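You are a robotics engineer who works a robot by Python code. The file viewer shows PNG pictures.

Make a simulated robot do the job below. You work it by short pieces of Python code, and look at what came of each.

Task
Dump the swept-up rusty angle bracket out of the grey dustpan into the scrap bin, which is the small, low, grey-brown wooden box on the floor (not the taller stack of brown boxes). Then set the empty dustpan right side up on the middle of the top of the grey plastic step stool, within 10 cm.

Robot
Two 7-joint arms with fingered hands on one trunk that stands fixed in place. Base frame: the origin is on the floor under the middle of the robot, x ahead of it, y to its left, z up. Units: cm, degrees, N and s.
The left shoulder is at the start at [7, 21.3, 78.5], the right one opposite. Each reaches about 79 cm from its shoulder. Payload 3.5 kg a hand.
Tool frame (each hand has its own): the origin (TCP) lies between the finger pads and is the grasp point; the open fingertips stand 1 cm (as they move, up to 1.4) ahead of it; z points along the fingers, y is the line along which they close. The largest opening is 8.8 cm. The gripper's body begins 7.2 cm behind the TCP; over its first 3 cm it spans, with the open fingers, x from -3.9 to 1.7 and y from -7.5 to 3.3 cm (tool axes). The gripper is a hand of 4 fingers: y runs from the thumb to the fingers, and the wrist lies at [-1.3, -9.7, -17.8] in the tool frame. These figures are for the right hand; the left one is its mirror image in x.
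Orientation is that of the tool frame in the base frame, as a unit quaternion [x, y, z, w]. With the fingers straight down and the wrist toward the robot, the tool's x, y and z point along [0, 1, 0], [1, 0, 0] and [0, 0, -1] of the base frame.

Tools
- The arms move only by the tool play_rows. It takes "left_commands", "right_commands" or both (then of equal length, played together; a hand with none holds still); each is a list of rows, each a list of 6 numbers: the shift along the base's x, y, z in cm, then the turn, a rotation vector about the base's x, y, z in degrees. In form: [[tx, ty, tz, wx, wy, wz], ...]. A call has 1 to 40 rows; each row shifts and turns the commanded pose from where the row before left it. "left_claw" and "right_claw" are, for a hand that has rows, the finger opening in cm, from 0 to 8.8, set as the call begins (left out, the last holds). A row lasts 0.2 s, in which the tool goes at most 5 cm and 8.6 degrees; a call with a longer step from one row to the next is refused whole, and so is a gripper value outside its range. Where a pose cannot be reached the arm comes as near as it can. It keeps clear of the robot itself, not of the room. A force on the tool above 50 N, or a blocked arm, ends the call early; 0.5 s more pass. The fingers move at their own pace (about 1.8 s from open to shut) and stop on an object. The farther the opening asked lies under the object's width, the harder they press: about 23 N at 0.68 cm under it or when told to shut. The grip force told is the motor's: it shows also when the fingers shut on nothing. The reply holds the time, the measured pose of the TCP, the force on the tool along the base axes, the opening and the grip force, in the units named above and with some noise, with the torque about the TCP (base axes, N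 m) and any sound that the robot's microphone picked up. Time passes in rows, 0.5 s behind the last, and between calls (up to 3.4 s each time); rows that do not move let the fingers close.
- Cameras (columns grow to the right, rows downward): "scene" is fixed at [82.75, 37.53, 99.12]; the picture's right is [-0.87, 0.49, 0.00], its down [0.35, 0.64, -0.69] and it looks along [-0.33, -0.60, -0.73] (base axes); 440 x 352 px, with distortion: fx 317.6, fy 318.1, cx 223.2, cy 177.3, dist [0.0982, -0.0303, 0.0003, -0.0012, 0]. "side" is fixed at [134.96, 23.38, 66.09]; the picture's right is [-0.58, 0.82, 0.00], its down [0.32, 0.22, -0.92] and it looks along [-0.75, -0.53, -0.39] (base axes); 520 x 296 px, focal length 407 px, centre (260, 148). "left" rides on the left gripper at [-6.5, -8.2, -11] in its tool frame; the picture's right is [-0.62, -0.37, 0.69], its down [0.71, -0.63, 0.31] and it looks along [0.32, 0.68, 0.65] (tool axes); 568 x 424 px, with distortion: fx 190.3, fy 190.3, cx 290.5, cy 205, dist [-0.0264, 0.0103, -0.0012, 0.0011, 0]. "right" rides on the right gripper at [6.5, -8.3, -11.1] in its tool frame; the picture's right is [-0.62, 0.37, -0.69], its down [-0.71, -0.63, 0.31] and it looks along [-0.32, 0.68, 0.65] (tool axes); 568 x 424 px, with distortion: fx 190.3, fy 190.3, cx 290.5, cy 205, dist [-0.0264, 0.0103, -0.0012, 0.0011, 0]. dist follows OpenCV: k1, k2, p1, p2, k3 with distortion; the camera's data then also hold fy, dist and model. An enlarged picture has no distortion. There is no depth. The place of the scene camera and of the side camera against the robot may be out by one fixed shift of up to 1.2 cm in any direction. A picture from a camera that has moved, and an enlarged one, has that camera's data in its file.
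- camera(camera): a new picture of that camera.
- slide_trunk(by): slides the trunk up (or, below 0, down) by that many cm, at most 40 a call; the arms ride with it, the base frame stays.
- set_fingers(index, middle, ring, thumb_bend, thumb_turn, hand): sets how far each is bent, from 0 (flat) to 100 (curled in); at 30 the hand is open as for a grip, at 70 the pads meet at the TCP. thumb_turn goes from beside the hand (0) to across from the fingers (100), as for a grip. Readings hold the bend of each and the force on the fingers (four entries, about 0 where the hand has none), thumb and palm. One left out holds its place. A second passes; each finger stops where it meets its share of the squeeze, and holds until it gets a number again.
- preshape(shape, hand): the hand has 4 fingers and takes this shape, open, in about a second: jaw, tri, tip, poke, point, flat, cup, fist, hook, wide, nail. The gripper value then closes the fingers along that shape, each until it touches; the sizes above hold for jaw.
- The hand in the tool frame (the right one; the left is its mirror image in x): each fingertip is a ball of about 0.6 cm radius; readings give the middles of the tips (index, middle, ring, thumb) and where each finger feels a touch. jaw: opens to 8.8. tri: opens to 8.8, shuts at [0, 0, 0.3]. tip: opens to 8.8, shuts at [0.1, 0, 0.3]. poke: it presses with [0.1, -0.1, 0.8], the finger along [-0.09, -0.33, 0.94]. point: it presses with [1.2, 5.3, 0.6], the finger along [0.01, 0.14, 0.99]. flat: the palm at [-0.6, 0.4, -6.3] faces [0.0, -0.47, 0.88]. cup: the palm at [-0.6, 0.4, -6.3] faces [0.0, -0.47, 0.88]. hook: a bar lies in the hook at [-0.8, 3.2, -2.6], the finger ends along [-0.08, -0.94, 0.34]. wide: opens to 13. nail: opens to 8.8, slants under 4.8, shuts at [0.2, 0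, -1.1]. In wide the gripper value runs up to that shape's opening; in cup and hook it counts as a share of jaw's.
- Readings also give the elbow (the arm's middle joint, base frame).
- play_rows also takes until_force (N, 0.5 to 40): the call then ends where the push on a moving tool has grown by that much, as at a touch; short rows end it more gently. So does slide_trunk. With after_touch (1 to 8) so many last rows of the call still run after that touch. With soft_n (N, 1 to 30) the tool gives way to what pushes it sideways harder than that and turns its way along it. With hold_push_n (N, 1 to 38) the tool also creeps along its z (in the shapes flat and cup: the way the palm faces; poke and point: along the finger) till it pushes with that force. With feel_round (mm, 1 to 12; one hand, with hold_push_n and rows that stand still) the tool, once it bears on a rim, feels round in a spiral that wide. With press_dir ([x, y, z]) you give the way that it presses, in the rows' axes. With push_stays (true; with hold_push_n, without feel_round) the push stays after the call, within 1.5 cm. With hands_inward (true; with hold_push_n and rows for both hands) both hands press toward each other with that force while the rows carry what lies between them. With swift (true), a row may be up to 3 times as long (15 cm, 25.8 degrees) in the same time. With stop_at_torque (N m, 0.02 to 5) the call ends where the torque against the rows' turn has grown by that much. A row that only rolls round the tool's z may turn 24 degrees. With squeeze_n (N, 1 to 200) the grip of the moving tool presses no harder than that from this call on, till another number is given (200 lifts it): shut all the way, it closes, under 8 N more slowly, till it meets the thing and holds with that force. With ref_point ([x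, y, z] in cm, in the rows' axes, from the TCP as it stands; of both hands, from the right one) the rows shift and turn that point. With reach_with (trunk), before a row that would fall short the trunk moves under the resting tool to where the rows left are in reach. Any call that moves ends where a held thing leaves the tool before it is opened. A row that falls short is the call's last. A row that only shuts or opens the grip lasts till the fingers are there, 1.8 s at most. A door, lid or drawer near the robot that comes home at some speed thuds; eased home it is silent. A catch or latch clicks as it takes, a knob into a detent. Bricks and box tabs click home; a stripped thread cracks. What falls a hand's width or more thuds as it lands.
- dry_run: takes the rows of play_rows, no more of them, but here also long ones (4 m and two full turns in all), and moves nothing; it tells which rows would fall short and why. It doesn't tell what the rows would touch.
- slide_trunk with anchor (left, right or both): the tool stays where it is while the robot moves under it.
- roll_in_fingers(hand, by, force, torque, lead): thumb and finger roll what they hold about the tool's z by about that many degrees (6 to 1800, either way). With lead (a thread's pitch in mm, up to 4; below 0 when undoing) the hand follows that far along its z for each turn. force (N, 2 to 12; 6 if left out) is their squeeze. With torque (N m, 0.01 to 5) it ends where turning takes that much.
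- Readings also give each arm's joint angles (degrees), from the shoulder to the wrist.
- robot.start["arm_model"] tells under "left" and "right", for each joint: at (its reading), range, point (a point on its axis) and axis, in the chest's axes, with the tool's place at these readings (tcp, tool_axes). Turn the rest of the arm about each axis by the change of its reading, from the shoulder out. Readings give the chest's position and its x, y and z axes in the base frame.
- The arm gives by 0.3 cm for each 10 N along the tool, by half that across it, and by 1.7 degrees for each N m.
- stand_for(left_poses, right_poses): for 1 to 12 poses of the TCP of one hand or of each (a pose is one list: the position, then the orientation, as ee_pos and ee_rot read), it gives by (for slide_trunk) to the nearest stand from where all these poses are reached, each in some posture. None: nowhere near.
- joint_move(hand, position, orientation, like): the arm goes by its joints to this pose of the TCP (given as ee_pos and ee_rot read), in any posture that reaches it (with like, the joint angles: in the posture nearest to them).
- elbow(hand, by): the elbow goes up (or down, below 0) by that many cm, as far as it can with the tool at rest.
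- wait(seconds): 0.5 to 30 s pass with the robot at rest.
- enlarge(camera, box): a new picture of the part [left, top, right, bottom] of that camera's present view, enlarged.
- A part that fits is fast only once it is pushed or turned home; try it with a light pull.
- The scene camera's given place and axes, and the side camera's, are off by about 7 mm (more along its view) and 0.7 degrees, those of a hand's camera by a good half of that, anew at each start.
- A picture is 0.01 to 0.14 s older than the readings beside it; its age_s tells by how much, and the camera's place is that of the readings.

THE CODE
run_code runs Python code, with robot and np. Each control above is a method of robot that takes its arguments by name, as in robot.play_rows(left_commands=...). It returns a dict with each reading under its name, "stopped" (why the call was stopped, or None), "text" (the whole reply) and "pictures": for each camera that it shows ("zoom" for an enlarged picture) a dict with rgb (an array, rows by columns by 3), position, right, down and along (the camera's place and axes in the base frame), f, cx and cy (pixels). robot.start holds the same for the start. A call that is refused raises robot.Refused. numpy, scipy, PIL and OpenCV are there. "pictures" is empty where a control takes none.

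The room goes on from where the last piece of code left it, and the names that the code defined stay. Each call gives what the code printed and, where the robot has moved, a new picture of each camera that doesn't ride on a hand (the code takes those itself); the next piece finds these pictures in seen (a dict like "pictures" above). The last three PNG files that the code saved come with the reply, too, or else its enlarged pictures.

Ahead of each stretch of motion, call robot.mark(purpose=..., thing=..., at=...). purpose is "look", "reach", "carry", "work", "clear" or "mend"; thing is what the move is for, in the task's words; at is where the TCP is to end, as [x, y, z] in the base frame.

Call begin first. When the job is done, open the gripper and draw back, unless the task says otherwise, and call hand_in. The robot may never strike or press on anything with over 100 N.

Request:
begin()

```text
The code runs in /workdir/runs/start0.
time: 0.0
left_ee_pos: [48.95, -1.77, 47.54]
left_ee_rot: [0.707, 0.707, 0.0, -0.002]
left_wrist_force: [-0.1, 0.3, 0.1]
left_ft_torque: [0.03, 0.02, 0.01]
left_grip_width: 8.75
left_grip_force: 0.1
left_shape: jaw
left_bend: [30.0, 30.0, 30.0, 30.0, 97.0]
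left_finger forces: [0.0, 0.0, 0.0, 0.1, 0.0, 0.1]
left_fingertips: [[-0.46, 4.84, 0.15], [0.91, 5.01, 0.34], [2.36, 4.95, 0.02], [-0.02, -5.05, 0.17]]
left_joint angles: [108.9, -5.2, 51.8, 99.9, 56.6, 23.8, 14.2]
left_elbow: [35.11, 16.41, 86.24]
right_ee_pos: [27.29, -37.07, 47.75]
right_ee_rot: [0.707, 0.707, 0.0, -0.001]
right_wrist_force: [-0.3, -0.2, 0.6]
right_ft_torque: [0.01, -0.01, 0.0]
right_grip_width: 8.76
right_grip_force: 0.1
right_shape: jaw
right_bend: [30.0, 30.0, 30.0, 30.0, 97.0]
right_finger forces: [0.0, 0.0, 0.0, 0.1, 0.0, 0.0]
right_fingertips: [[0.52, 4.93, 0.18], [-0.9, 5.07, 0.29], [-2.27, 5.0, -0.06], [0.09, -5.0, 0.06]]
right_joint angles: [121.6, 36.3, -57.0, 144.1, -75.2, 26.4, -88.1]
right_elbow: [26.74, -40.71, 88.82]
trunk travel left (down, up): [-34.8, 49.2]
chest position: [0.17, -0.23, 78.57]
chest axes: [[1.0, 0.0002, -0.0027], [-0.0002, 1.0, 0.0016], [0.0027, -0.0016, 1.0]]
at 0 s; pictures: scene, side
```

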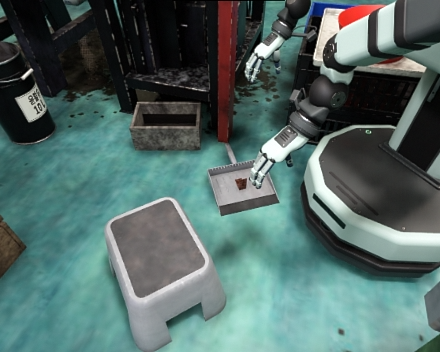

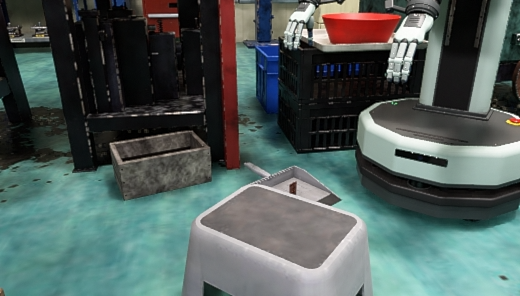

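```python
import numpy as np, cv2
from PIL import Image
print(robot.start.keys())
print(robot.start['arm_model'])
for k,v in robot.start['pictures'].items():
    print(k,{a:b for a,b in v.items() if a!='rgb'})
P={}
def save(p,name,scale=1):
    im=Image.fromarray(p['rgb'])
    if scale!=1: im=im.resize((int(im.width*scale),int(im.height*scale)),Image.LANCZOS)
    im.save(name)
r=robot.enlarge(camera='scene',box=[190,130,300,225]); P['sc_pan']=r['pictures']['zoom']; save(P['sc_pan'],'a.png')
r=robot.enlarge(camera='side',box=[235,150,355,215]); P['si_pan']=r['pictures']['zoom']; save(P['si_pan'],'b.png')
print({a:b for a,b in P['sc_pan'].items() if a!='rgb'},P['sc_pan']['rgb'].shape)
print({a:b for a,b in P['si_pan'].items() if a!='rgb'},P['si_pan']['rgb'].shape)
```

```text
dict_keys(['stopped', 'text', 'time', 'left_ee_pos', 'left_ee_rot', 'left_wrist_force', 'left_ft_torque', 'left_grip_width', 'left_grip_force', 'left_shape', 'left_bend', 'left_finger forces', 'left_fingertips', 'left_joint angles', 'left_elbow', 'right_ee_pos', 'right_ee_rot', 'right_wrist_force', 'right_ft_torque', 'right_grip_width', 'right_grip_force', 'right_shape', 'right_bend', 'right_finger forces', 'right_fingertips', 'right_joint angles', 'right_elbow', 'trunk travel left (down, up)', 'chest position', 'chest axes', 'pictures', 'arm_model'])
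{'left': {'at': [108.91, -5.22, 51.82, 99.86, 56.64, 23.76, 14.17], 'range': [[-66.0, 170.0], [-23.0, 147.0], [-147.0, 147.0], [2.0, 144.0], [-84.0, 84.0], [-115.0, 115.0], [-172.0, 172.0]], 'point': [[6.78, 14.67, 0.01], [6.78, 21.42, 0.0], [15.12, 20.62, 2.88], [34.95, 16.48, 7.85], [37.06, -0.93, -5.99], [38.81, -0.23, -12.97], [42.14, -0.24, -17.35]], 'axis': [[0.0, -1.0, 0.0016], [-0.3267, 0.0016, 0.9451], [-0.9412, 0.0904, -0.3255], [0.3099, 0.6143, -0.7256], [0.9503, -0.2233, 0.2168], [-0.1945, -0.9699, -0.1464], [-0.6053, 0.0013, 0.796]], 'slides': [False, False, False, False, False, False, False], 'tcp': [48.58, -1.52, -30.71], 'tool_axes': [[-0.0004, 1.0, -0.0019], [1.0, 0.0004, 0.0044], [0.0044, -0.0019, -1.0]]}, 'right': {'at': [121.65, 36.28, -57.03, 144.05, -75.21, 26.37, -88.13], 'range': [[-66.0, 170.0], [-23.0, 147.0], [-147.0, 147.0], [2.0, 144.0], [-84.0, 84.0], [-115.0, 115.0], [-172.0, 172.0]], 'point': [[6.78, -14.41, 0.06], [6.78, -21.16, 0.07], [12.85, -26.39, 3.84], [26.61, -40.56, 10.54], [13.41, -41.36, -7.47], [17.24, -38.15, -12.69], [20.57, -38.15, -17.07]], 'axis': [[0.0, -1.0, 0.0016], [0.527, -0.0014, -0.8499], [0.6851, -0.591, 0.4258], [0.7158, 0.4378, -0.544], [-0.2928, 0.8955, 0.3353], [-0.7956, -0.0337, -0.6049], [0.6052, 0.0, -0.7961]], 'slides': [False, False, False, False, False, False, False], 'tcp': [27.01, -36.9, -30.44], 'tool_axes': [[-0.0009, 1.0, -0.0007], [1.0, 0.0009, 0.0042], [0.0042, -0.0007, -1.0]]}}
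scene {'position': array([82.75, 37.53, 99.12]), 'right': array([-0.8738,  0.4863,  0.    ]), 'down': array([ 0.3538,  0.6358, -0.686 ]), 'along': array([-0.3336, -0.5994, -0.7276]), 'f': 317.6, 'cx': 223.2, 'cy': 177.3, 'fy': 318.1, 'dist': array([ 0.0982, -0.0303,  0.0003, -0.0012,  0.    ]), 'model': 'radial', 'age_s': 0.041}
right {'position': array([ 18.91, -30.51,  58.97]), 'right': array([ 0.37  , -0.6205,  0.6914]), 'down': array([-0.6292, -0.715 , -0.3049]), 'along': array([ 0.6836, -0.3221, -0.655 ]), 'f': 190.3, 'cx': 290.5, 'cy': 205.0, 'fy': 190.3, 'dist': array([-0.0264,  0.0103, -0.0012,  0.0011,  0.    ]), 'model': 'radial', 'age_s': 0.026}
left {'position': array([40.65, -8.17, 58.45]), 'right': array([-0.3685, -0.6195, -0.693 ]), 'down': array([-0.6315,  0.714 , -0.3025]), 'along': array([ 0.6822,  0.3262, -0.6544]), 'f': 190.3, 'cx': 290.5, 'cy': 205.0, 'fy': 190.3, 'dist': array([-0.0264,  0.0103, -0.0012,  0.0011,  0.    ]), 'model': 'radial', 'age_s': 0.046}
side {'position': array([134.96,  23.38,  66.09]), 'right': array([-0.5754,  0.8179,  0.    ]), 'down': array([ 0.3168,  0.2229, -0.9219]), 'along': array([-0.754 , -0.5305, -0.3874]), 'f': 406.6, 'cx': 260.0, 'cy': 148.0, 'age_s': 0.022}
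{'position': array([82.75, 37.53, 99.12]), 'right': array([-0.8738,  0.4863,  0.    ]), 'down': array([ 0.3538,  0.6358, -0.686 ]), 'along': array([-0.3336, -0.5994, -0.7276]), 'f': 1177.1, 'cx': 139.7, 'cy': 174.5, 'age_s': 0.041} (351, 440, 3)
{'position': array([134.96,  23.38,  66.09]), 'right': array([-0.5754,  0.8179,  0.    ]), 'down': array([ 0.3168,  0.2229, -0.9219]), 'along': array([-0.754 , -0.5305, -0.3874]), 'f': 1762.0, 'cx': 108.3, 'cy': -1.5, 'age_s': 0.022} (296, 520, 3)
at 0 s; pictures: a.png, b.png
```

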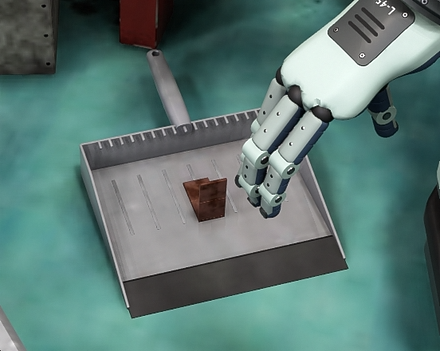

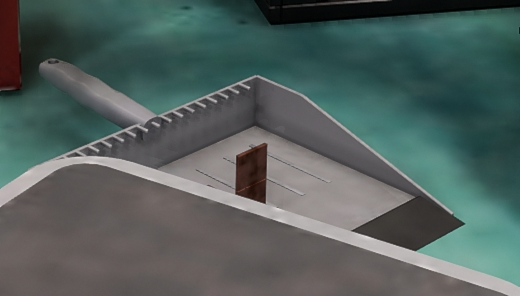

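```python
for h in ['left','right']:
    r=robot.camera(camera=h); P[h+'0']=r['pictures'][h]; save(P[h+'0'],h+'0.png',2)
    print({a:b for a,b in P[h+'0'].items() if a!='rgb'})
save(robot.start['pictures']['scene'],'scene.png',3)
```

```text
{'position': array([40.65, -8.17, 58.45]), 'right': array([-0.3685, -0.6195, -0.693 ]), 'down': array([-0.6315,  0.714 , -0.3025]), 'along': array([ 0.6822,  0.3262, -0.6544]), 'f': 190.3, 'cx': 290.5, 'cy': 205.0, 'fy': 190.3, 'dist': array([-0.0264,  0.0103, -0.0012,  0.0011,  0.    ]), 'model': 'radial', 'age_s': 0.046}
{'position': array([ 18.91, -30.51,  58.97]), 'right': array([ 0.37  , -0.6205,  0.6914]), 'down': array([-0.6292, -0.715 , -0.3049]), 'along': array([ 0.6836, -0.3221, -0.655 ]), 'f': 190.3, 'cx': 290.5, 'cy': 205.0, 'fy': 190.3, 'dist': array([-0.0264,  0.0103, -0.0012,  0.0011,  0.    ]), 'model': 'radial', 'age_s': 0.026}
at 0 s; pictures: left0.png, right0.png, scene.png
```

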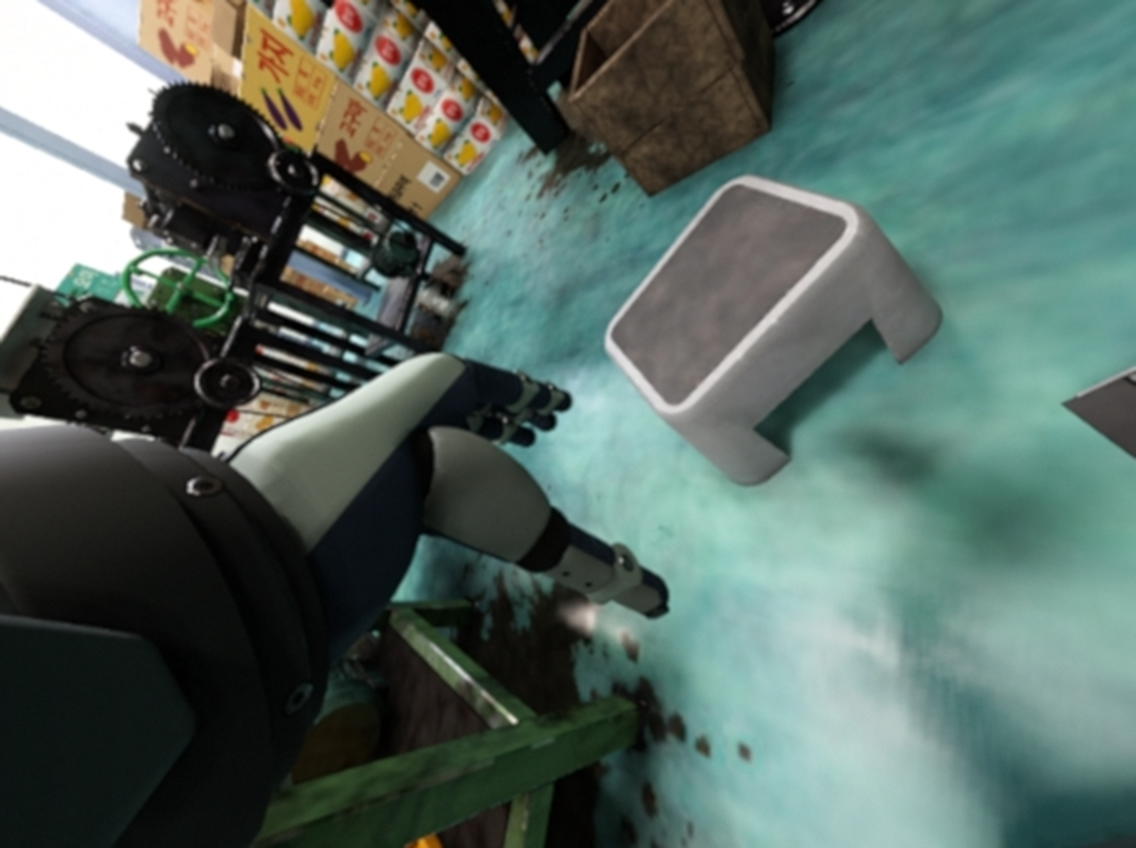

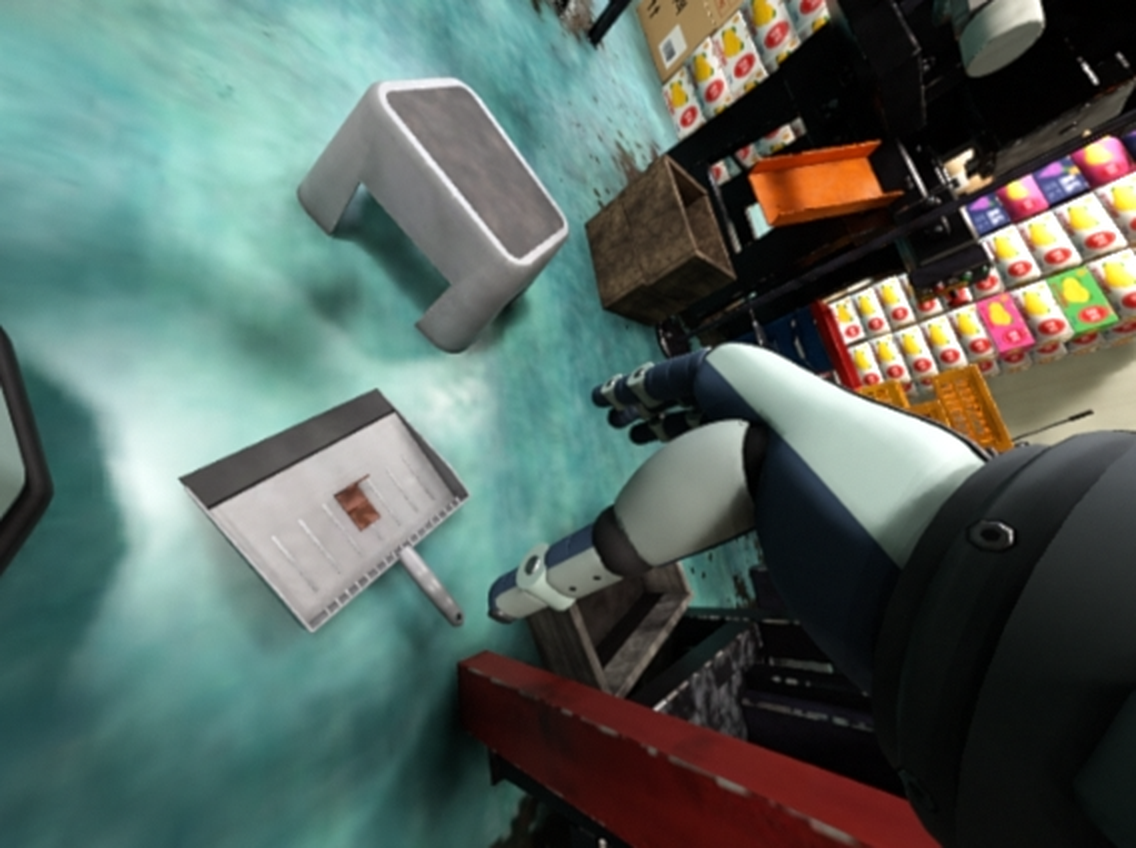

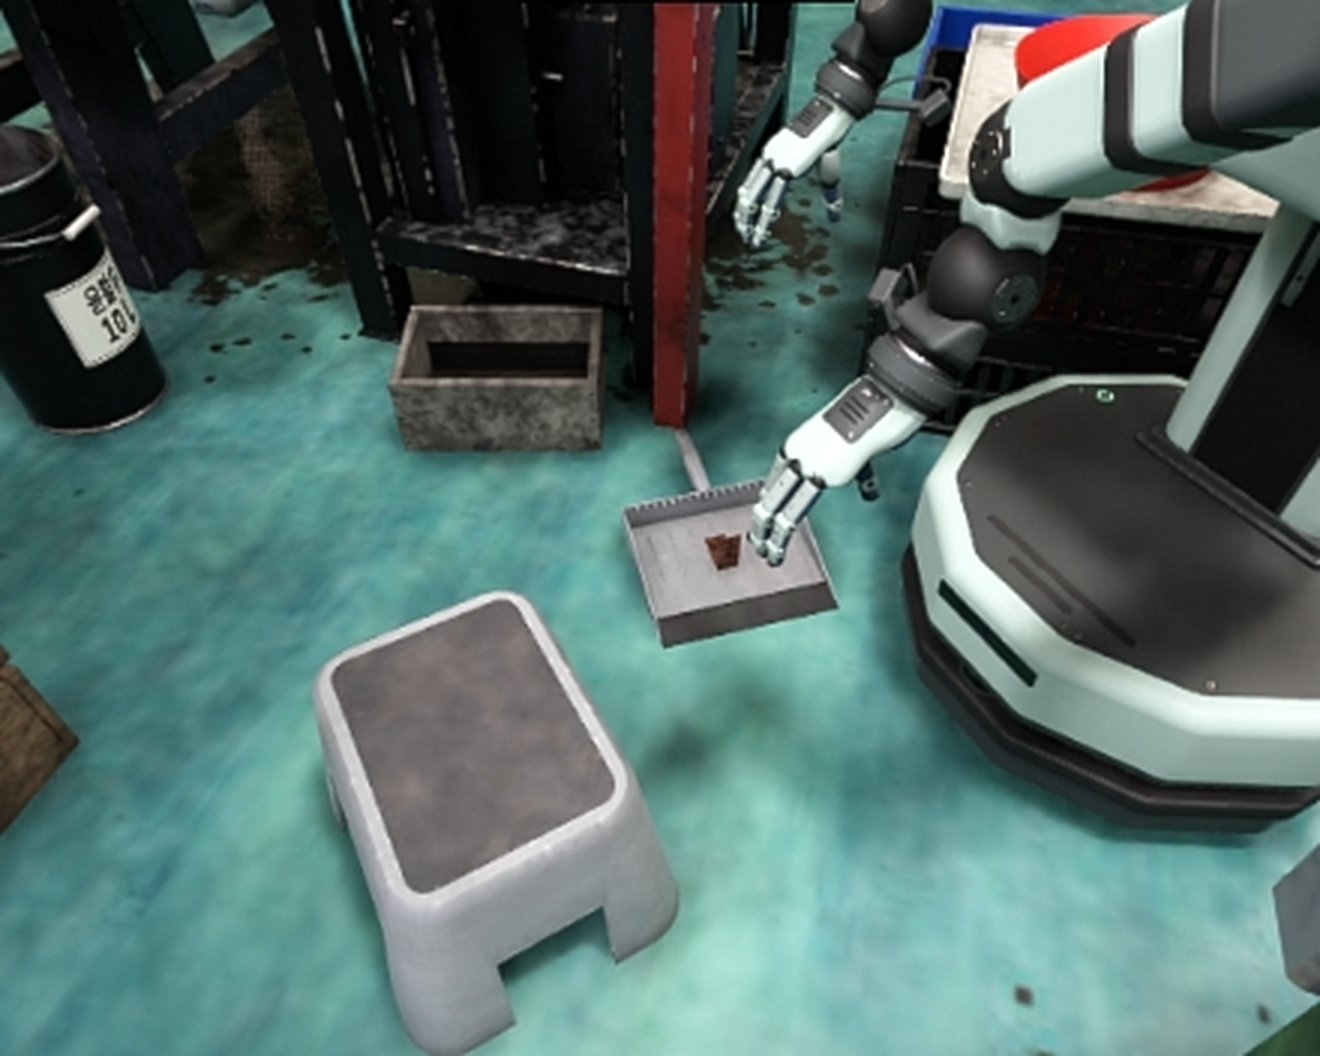

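```python
def ray(p,u,v):
    if 'dist' in p and p.get('dist') is not None:
        K=np.array([[p['f'],0,p['cx']],[0,p.get('fy',p['f']),p['cy']],[0,0,1]])
        x,y=cv2.undistortPoints(np.array([[[u,v]]],float),K,np.array(p['dist'],float))[0,0]
    else:
        x=(u-p['cx'])/p['f']; y=(v-p['cy'])/p['f']
    d=np.array(p['along'])+x*np.array(p['right'])+y*np.array(p['down'])
    return np.array(p['position'],float), d/np.linalg.norm(d)
def onz(p,u,v,z=0):
    o,d=ray(p,u,v); return o+d*(z-o[2])/d[2]
def tri(*obs):
    A=np.zeros((3,3));b=np.zeros(3);R=[]
    for p,u,v in obs:
        o,d=ray(p,u,v); M=np.eye(3)-np.outer(d,d); A+=M;b+=M@o;R.append((o,M))
    X=np.linalg.solve(A,b)
    return X.round(2),[round(float(np.linalg.norm(M@(X-o))),2) for o,M in R]
def proj(p,X):
    X=np.atleast_2d(np.array(X,float))-p['position']
    c=np.stack([X@p['right'],X@p['down'],X@p['along']],1)
    K=np.array([[p['f'],0,p['cx']],[0,p.get('fy',p['f']),p['cy']],[0,0,1]])
    d=np.array(p['dist'],float) if p.get('dist') is not None else np.zeros(5)
    return cv2.projectPoints(c,np.zeros(3),np.zeros(3),K,d)[0][:,0]
def zoom(cam,box,key,name=None,s=2):
    r=robot.enlarge(camera=cam,box=box); P[key]=r['pictures']['zoom']; save(P[key],name or key+'.png',s); return P[key]
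zoom('right',[80,185,260,325],'r_pan')
zoom('scene',[120,90,250,170],'sc_bin')
zoom('side',[95,115,255,210],'si_bin')
```

```text
at 0 s; pictures: r_pan.png, sc_bin.png, si_bin.png
```

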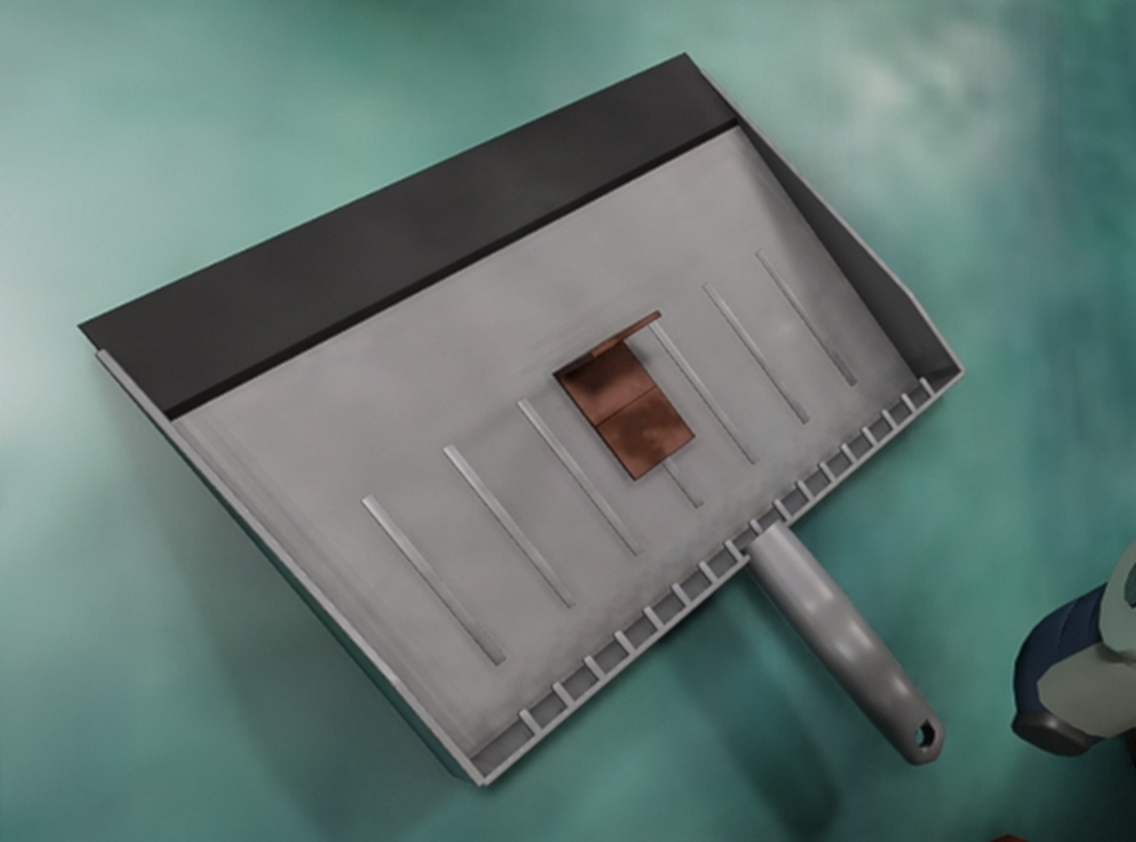

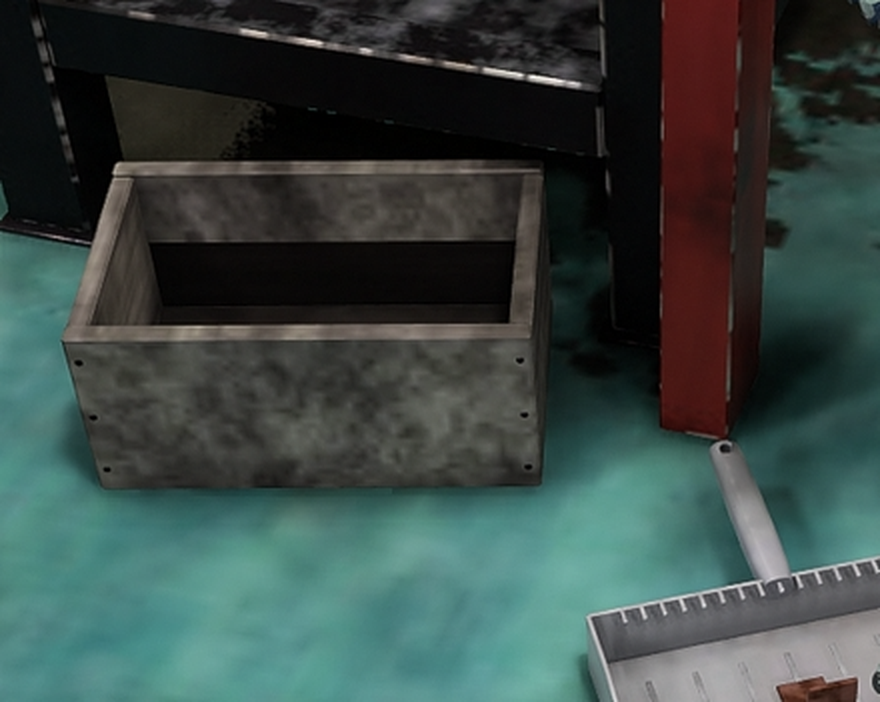

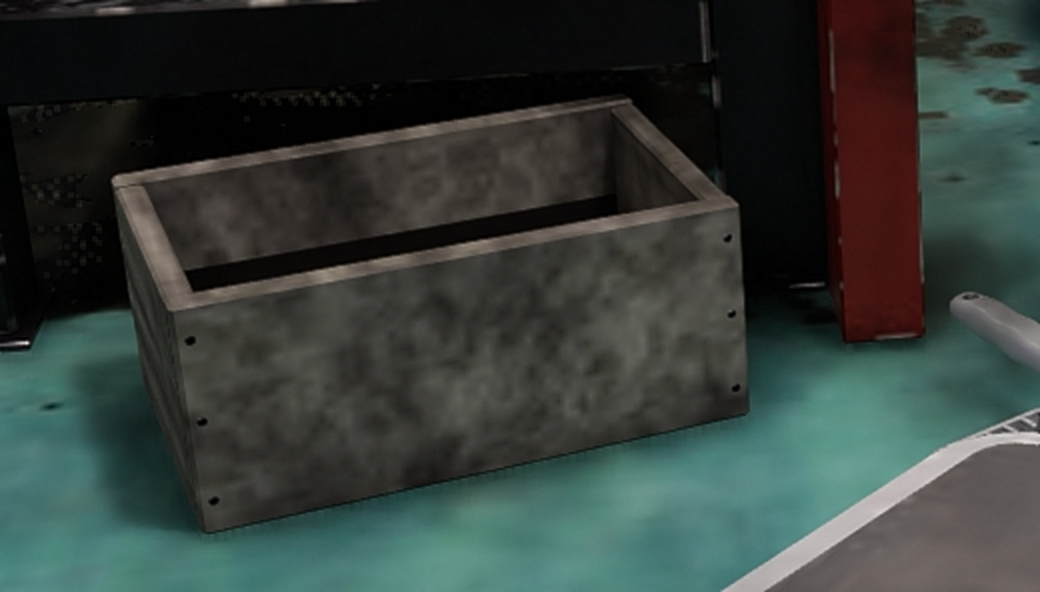

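```python
def h(k,u,v,s=2): return (P[k],(u+0.5)/s-0.5,(v+0.5)/s-0.5)
print('hole',tri(h('r_pan',926,735),h('sc_pan',155,53,1),h('si_pan',53,62,1)))
print('hole sc/si',tri(h('sc_bin',725,448),h('si_bin',970,296)))
print('handle root top',tri(h('r_pan',765,535),h('sc_pan',182,124,1),h('si_pan',153,119,1)))
print('back corner robot side',tri(h('r_pan',483,783),h('si_pan',257,76,1)))
print('back corner far side',tri(h('r_pan',964,372),h('sc_pan',80,145,1)))
print('lip robot side',tri(h('r_pan',79,325),h('sc_pan',349,268,1),h('si_pan',465,224,1)), onz(*h('r_pan',79,325)),onz(*h('sc_pan',349,268,1)),onz(*h('si_pan',465,224,1)))
print('lip far side',tri(h('r_pan',686,53),h('sc_pan',131,318,1)),onz(*h('r_pan',686,53)),onz(*h('sc_pan',131,318,1)))
print('bracket top far',tri(h('r_pan',659,313),h('sc_pan',199,183,1),h('si_pan',237,154,1)))
print('bracket top near',tri(h('r_pan',592,353),h('sc_pan',227,179,1),h('si_pan',267,144,1)))
for uv in [(555,373),(635,479),(694,436)]: print('br base',onz(*h('r_pan',*uv),0.5))
print('bin')
print(tri(h('sc_bin',63,341),h('si_bin',172,310)))
print(tri(h('sc_bin',531,337),h('si_bin',738,205)))
print(tri(h('sc_bin',543,163),h('si_bin',629,96)))
print(tri(h('sc_bin',116,164),h('si_bin',112,177)))
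print(tri(h('sc_bin',103,488),h('si_bin',205,532)))
print(tri(h('sc_bin',541,485),h('si_bin',749,412)))
print('post',onz(*h('sc_bin',661,428)),onz(*h('sc_bin',727,438)),onz(*h('sc_bin',759,378)),onz(*h('si_bin',845,343)),onz(*h('si_bin',924,338)))
zoom('scene',[90,185,240,352],'sc_st')
zoom('side',[180,170,390,296],'si_st')
zoom('right',[135,25,305,185],'r_st')
```

```text
hole (array([ 29.39, -56.3 ,   5.49]), [0.66, 0.93, 0.59])
hole sc/si (array([ 27.44, -58.03,   3.77]), [0.03, 0.03])
handle root top (array([ 32.09, -44.83,   4.62]), [0.65, 0.72, 0.54])
back corner robot side (array([ 20.61, -42.47,   4.04]), [0.32, 0.32])
back corner far side (array([ 43.59, -47.47,   5.46]), [0.54, 0.54])
lip robot side (array([ 25.11, -21.28,  -0.36]), [0.74, 0.87, 0.43]) [ 2.57063572e+01 -2.17131515e+01 -7.10542736e-15] [ 24.34099225 -21.07682268   0.        ] [ 26.427253   -20.61127086   0.        ]
lip far side (array([ 48.56, -26.87,   0.56]), [0.61, 0.61]) [ 49.30130541 -27.28794306   0.        ] [ 4.80482879e+01 -2.66761684e+01  1.42108547e-14]
bracket top far (array([ 35.95, -34.8 ,   6.19]), [0.6, 0.72, 0.47])
bracket top near (array([ 33.06, -33.98,   6.06]), [0.73, 0.84, 0.5])
br base [ 33.70572711 -34.2944977    0.5       ]
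br base [ 32.29786185 -40.00744771   0.5       ]
br base [ 35.17321999 -40.69403444   0.5       ]
bin
(array([ 63.97, -82.04,  10.33]), [0.06, 0.06])
(array([ 37.06, -67.05,  10.63]), [0.02, 0.02])
(array([ 27.37, -84.86,  10.5 ]), [0.02, 0.02])
(array([  54.19, -100.46,   10.15]), [0.11, 0.11])
(array([ 63.85, -82.28,  -2.91]), [0.01, 0.01])
(array([ 37.02, -67.14,  -2.51]), [0.04, 0.04])
post [ 2.81246135e+01 -6.58916271e+01  1.42108547e-14] [ 2.46055892e+01 -6.27039228e+01  1.42108547e-14] [ 19.32720362 -67.32549274   0.        ] [ 30.60929005 -64.99951692   0.        ] [ 27.35540191 -61.56490666   0.        ]
at 0 s; pictures: sc_st.png, si_st.png, r_st.png
```

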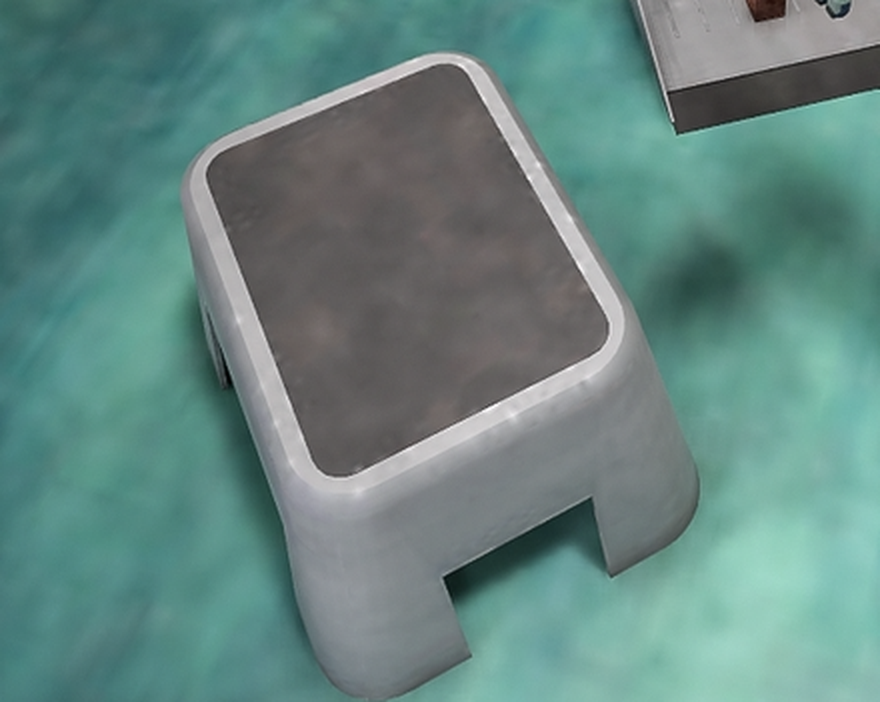

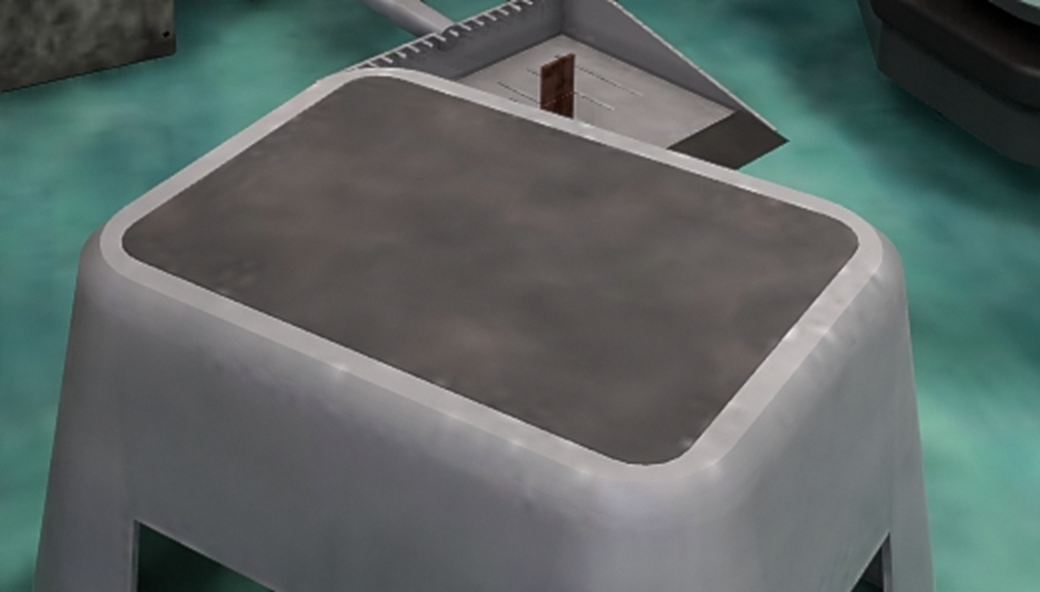

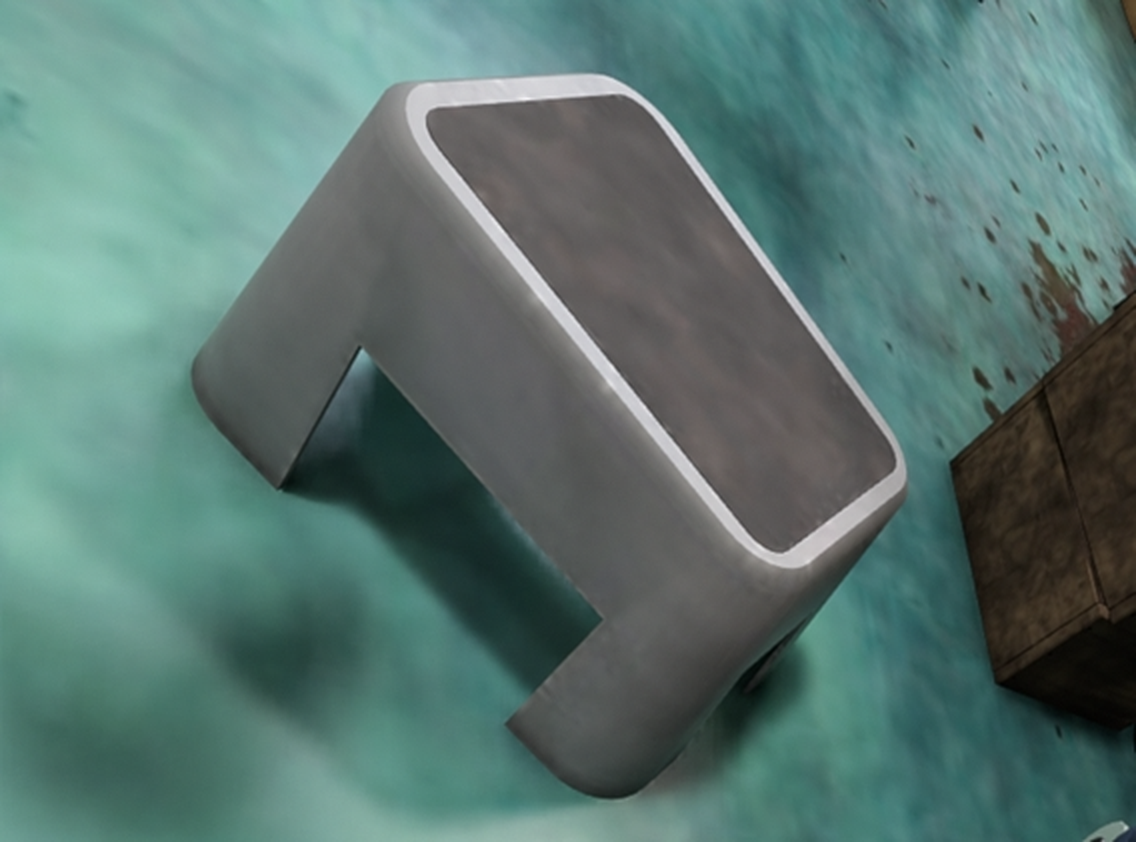

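```python
from scipy.spatial.transform import Rotation as Rot
S=robot.start
def tips(r,hd):
    return np.array(r[hd+'_ee_pos'])+Rot.from_quat(r[hd+'_ee_rot']).apply(r[hd+'_fingertips'])
def mark_img(p,pts,name,s=2):
    im=cv2.resize(p['rgb'],None,fx=s,fy=s,interpolation=cv2.INTER_CUBIC).copy()
    for i,(u,v) in enumerate(proj(p,pts)):
        if abs(u)<5000 and abs(v)<5000:
            c=(int(round((u+.5)*s-.5)),int(round((v+.5)*s-.5)))
            cv2.circle(im,c,3,(255,0,0),-1); cv2.putText(im,str(i),(c[0]+4,c[1]-4),0,0.5,(255,255,0),1)
    Image.fromarray(im).save(name)
T=np.vstack([tips(S,'left'),tips(S,'right')])
print(T)
zoom('scene',[235,135,305,195],'sc_lh'); zoom('scene',[230,35,300,95],'sc_rh'); zoom('side',[275,0,435,95],'si_h')
mark_img(P['sc_lh'],T,'m1.png');mark_img(P['sc_rh'],T,'m2.png');mark_img(P['si_h'],T,'m3.png')
for k in ['sc_lh','sc_rh','si_h']: print(k,((proj(P[k],T)+.5)*2-.5).round(0).tolist())
```

```text
[[ 53.78955447  -2.22955447  47.37500833]
 [ 53.95902179  -0.85902179  47.18840446]
 [ 53.89993306   0.59006694  47.51267346]
 [ 43.89953922  -1.78953922  47.38423044]
 [ 32.21974099 -36.54974099  47.56376274]
 [ 32.35958384 -37.96958384  47.45155646]
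 [ 32.29007759 -39.34007759  47.799717  ]
 [ 22.28992023 -36.97992023  47.69719955]]
sc_lh [[207.0, 493.0], [238.0, 549.0], [284.0, 586.0], [638.0, 331.0], [201.0, -621.0], [168.0, -640.0], [144.0, -675.0], [499.0, -724.0]]
sc_rh [[263.0, 1678.0], [295.0, 1736.0], [342.0, 1774.0], [706.0, 1512.0], [257.0, 535.0], [223.0, 515.0], [198.0, 479.0], [563.0, 429.0]]
si_h [[724.0, 485.0], [764.0, 497.0], [811.0, 493.0], [832.0, 434.0], [148.0, 295.0], [120.0, 295.0], [96.0, 285.0], [244.0, 265.0]]
at 0 s; pictures: m1.png, m2.png, m3.png
```

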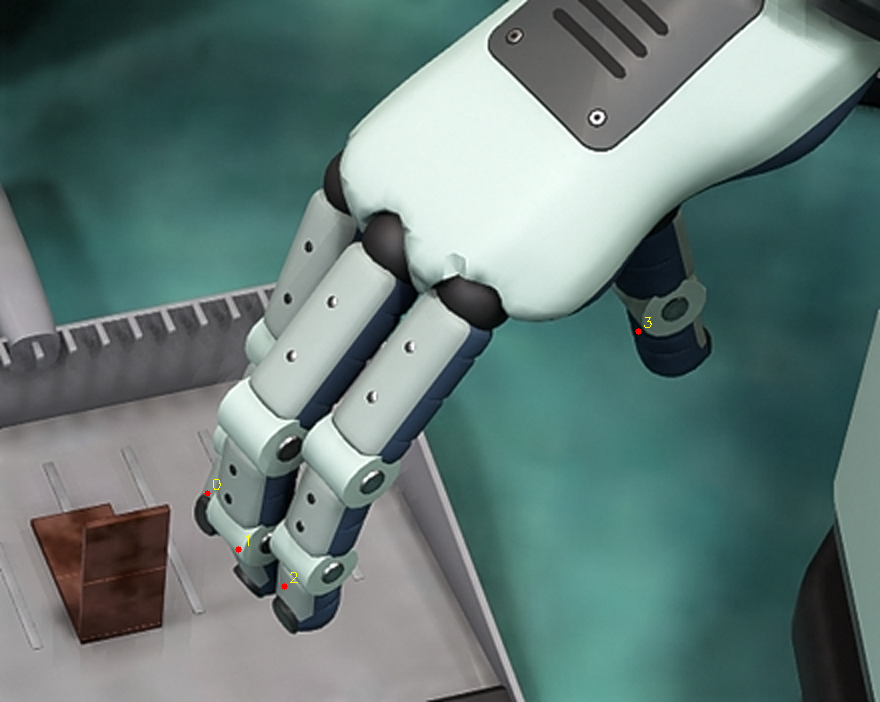

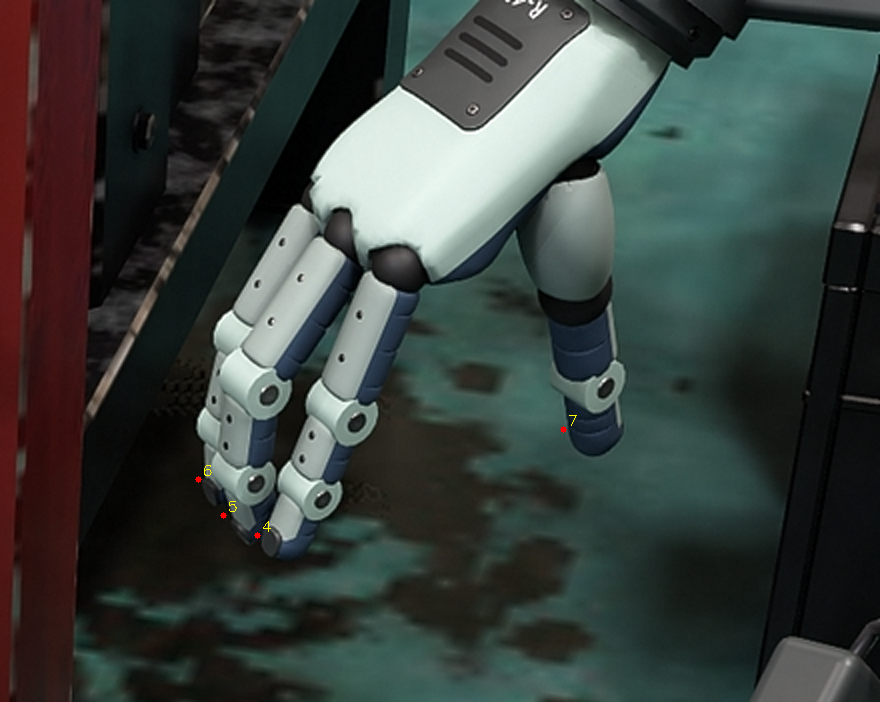

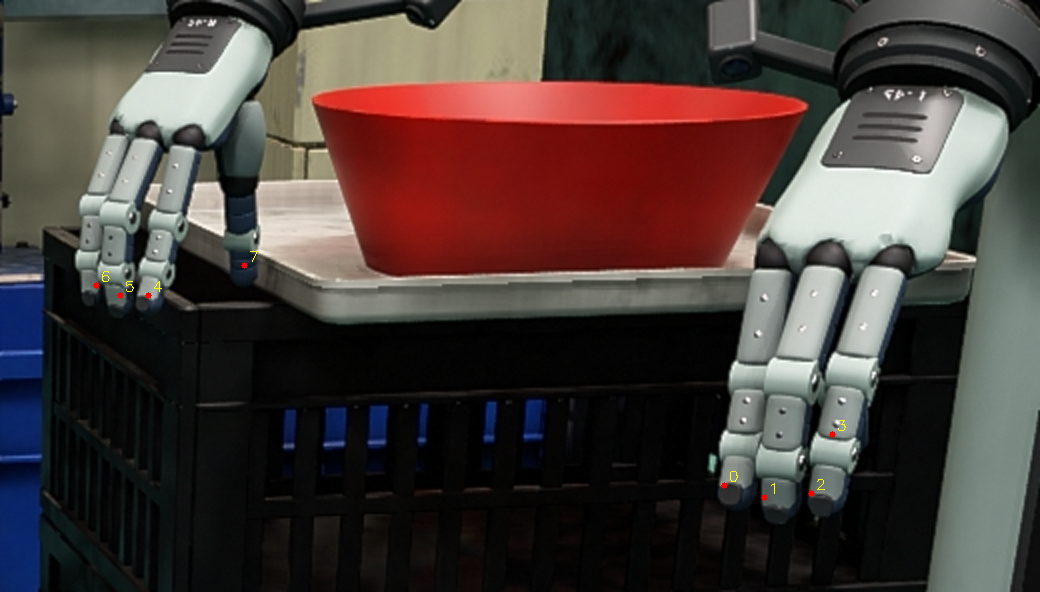

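```python
zoom('left',[290,70,490,255],'l_st')
zoom('right',[215,265,385,400],'r_bin')
zoom('right',[205,255,255,325],'r_handle')
```

```text
at 0 s; pictures: l_st.png, r_bin.png, r_handle.png
```

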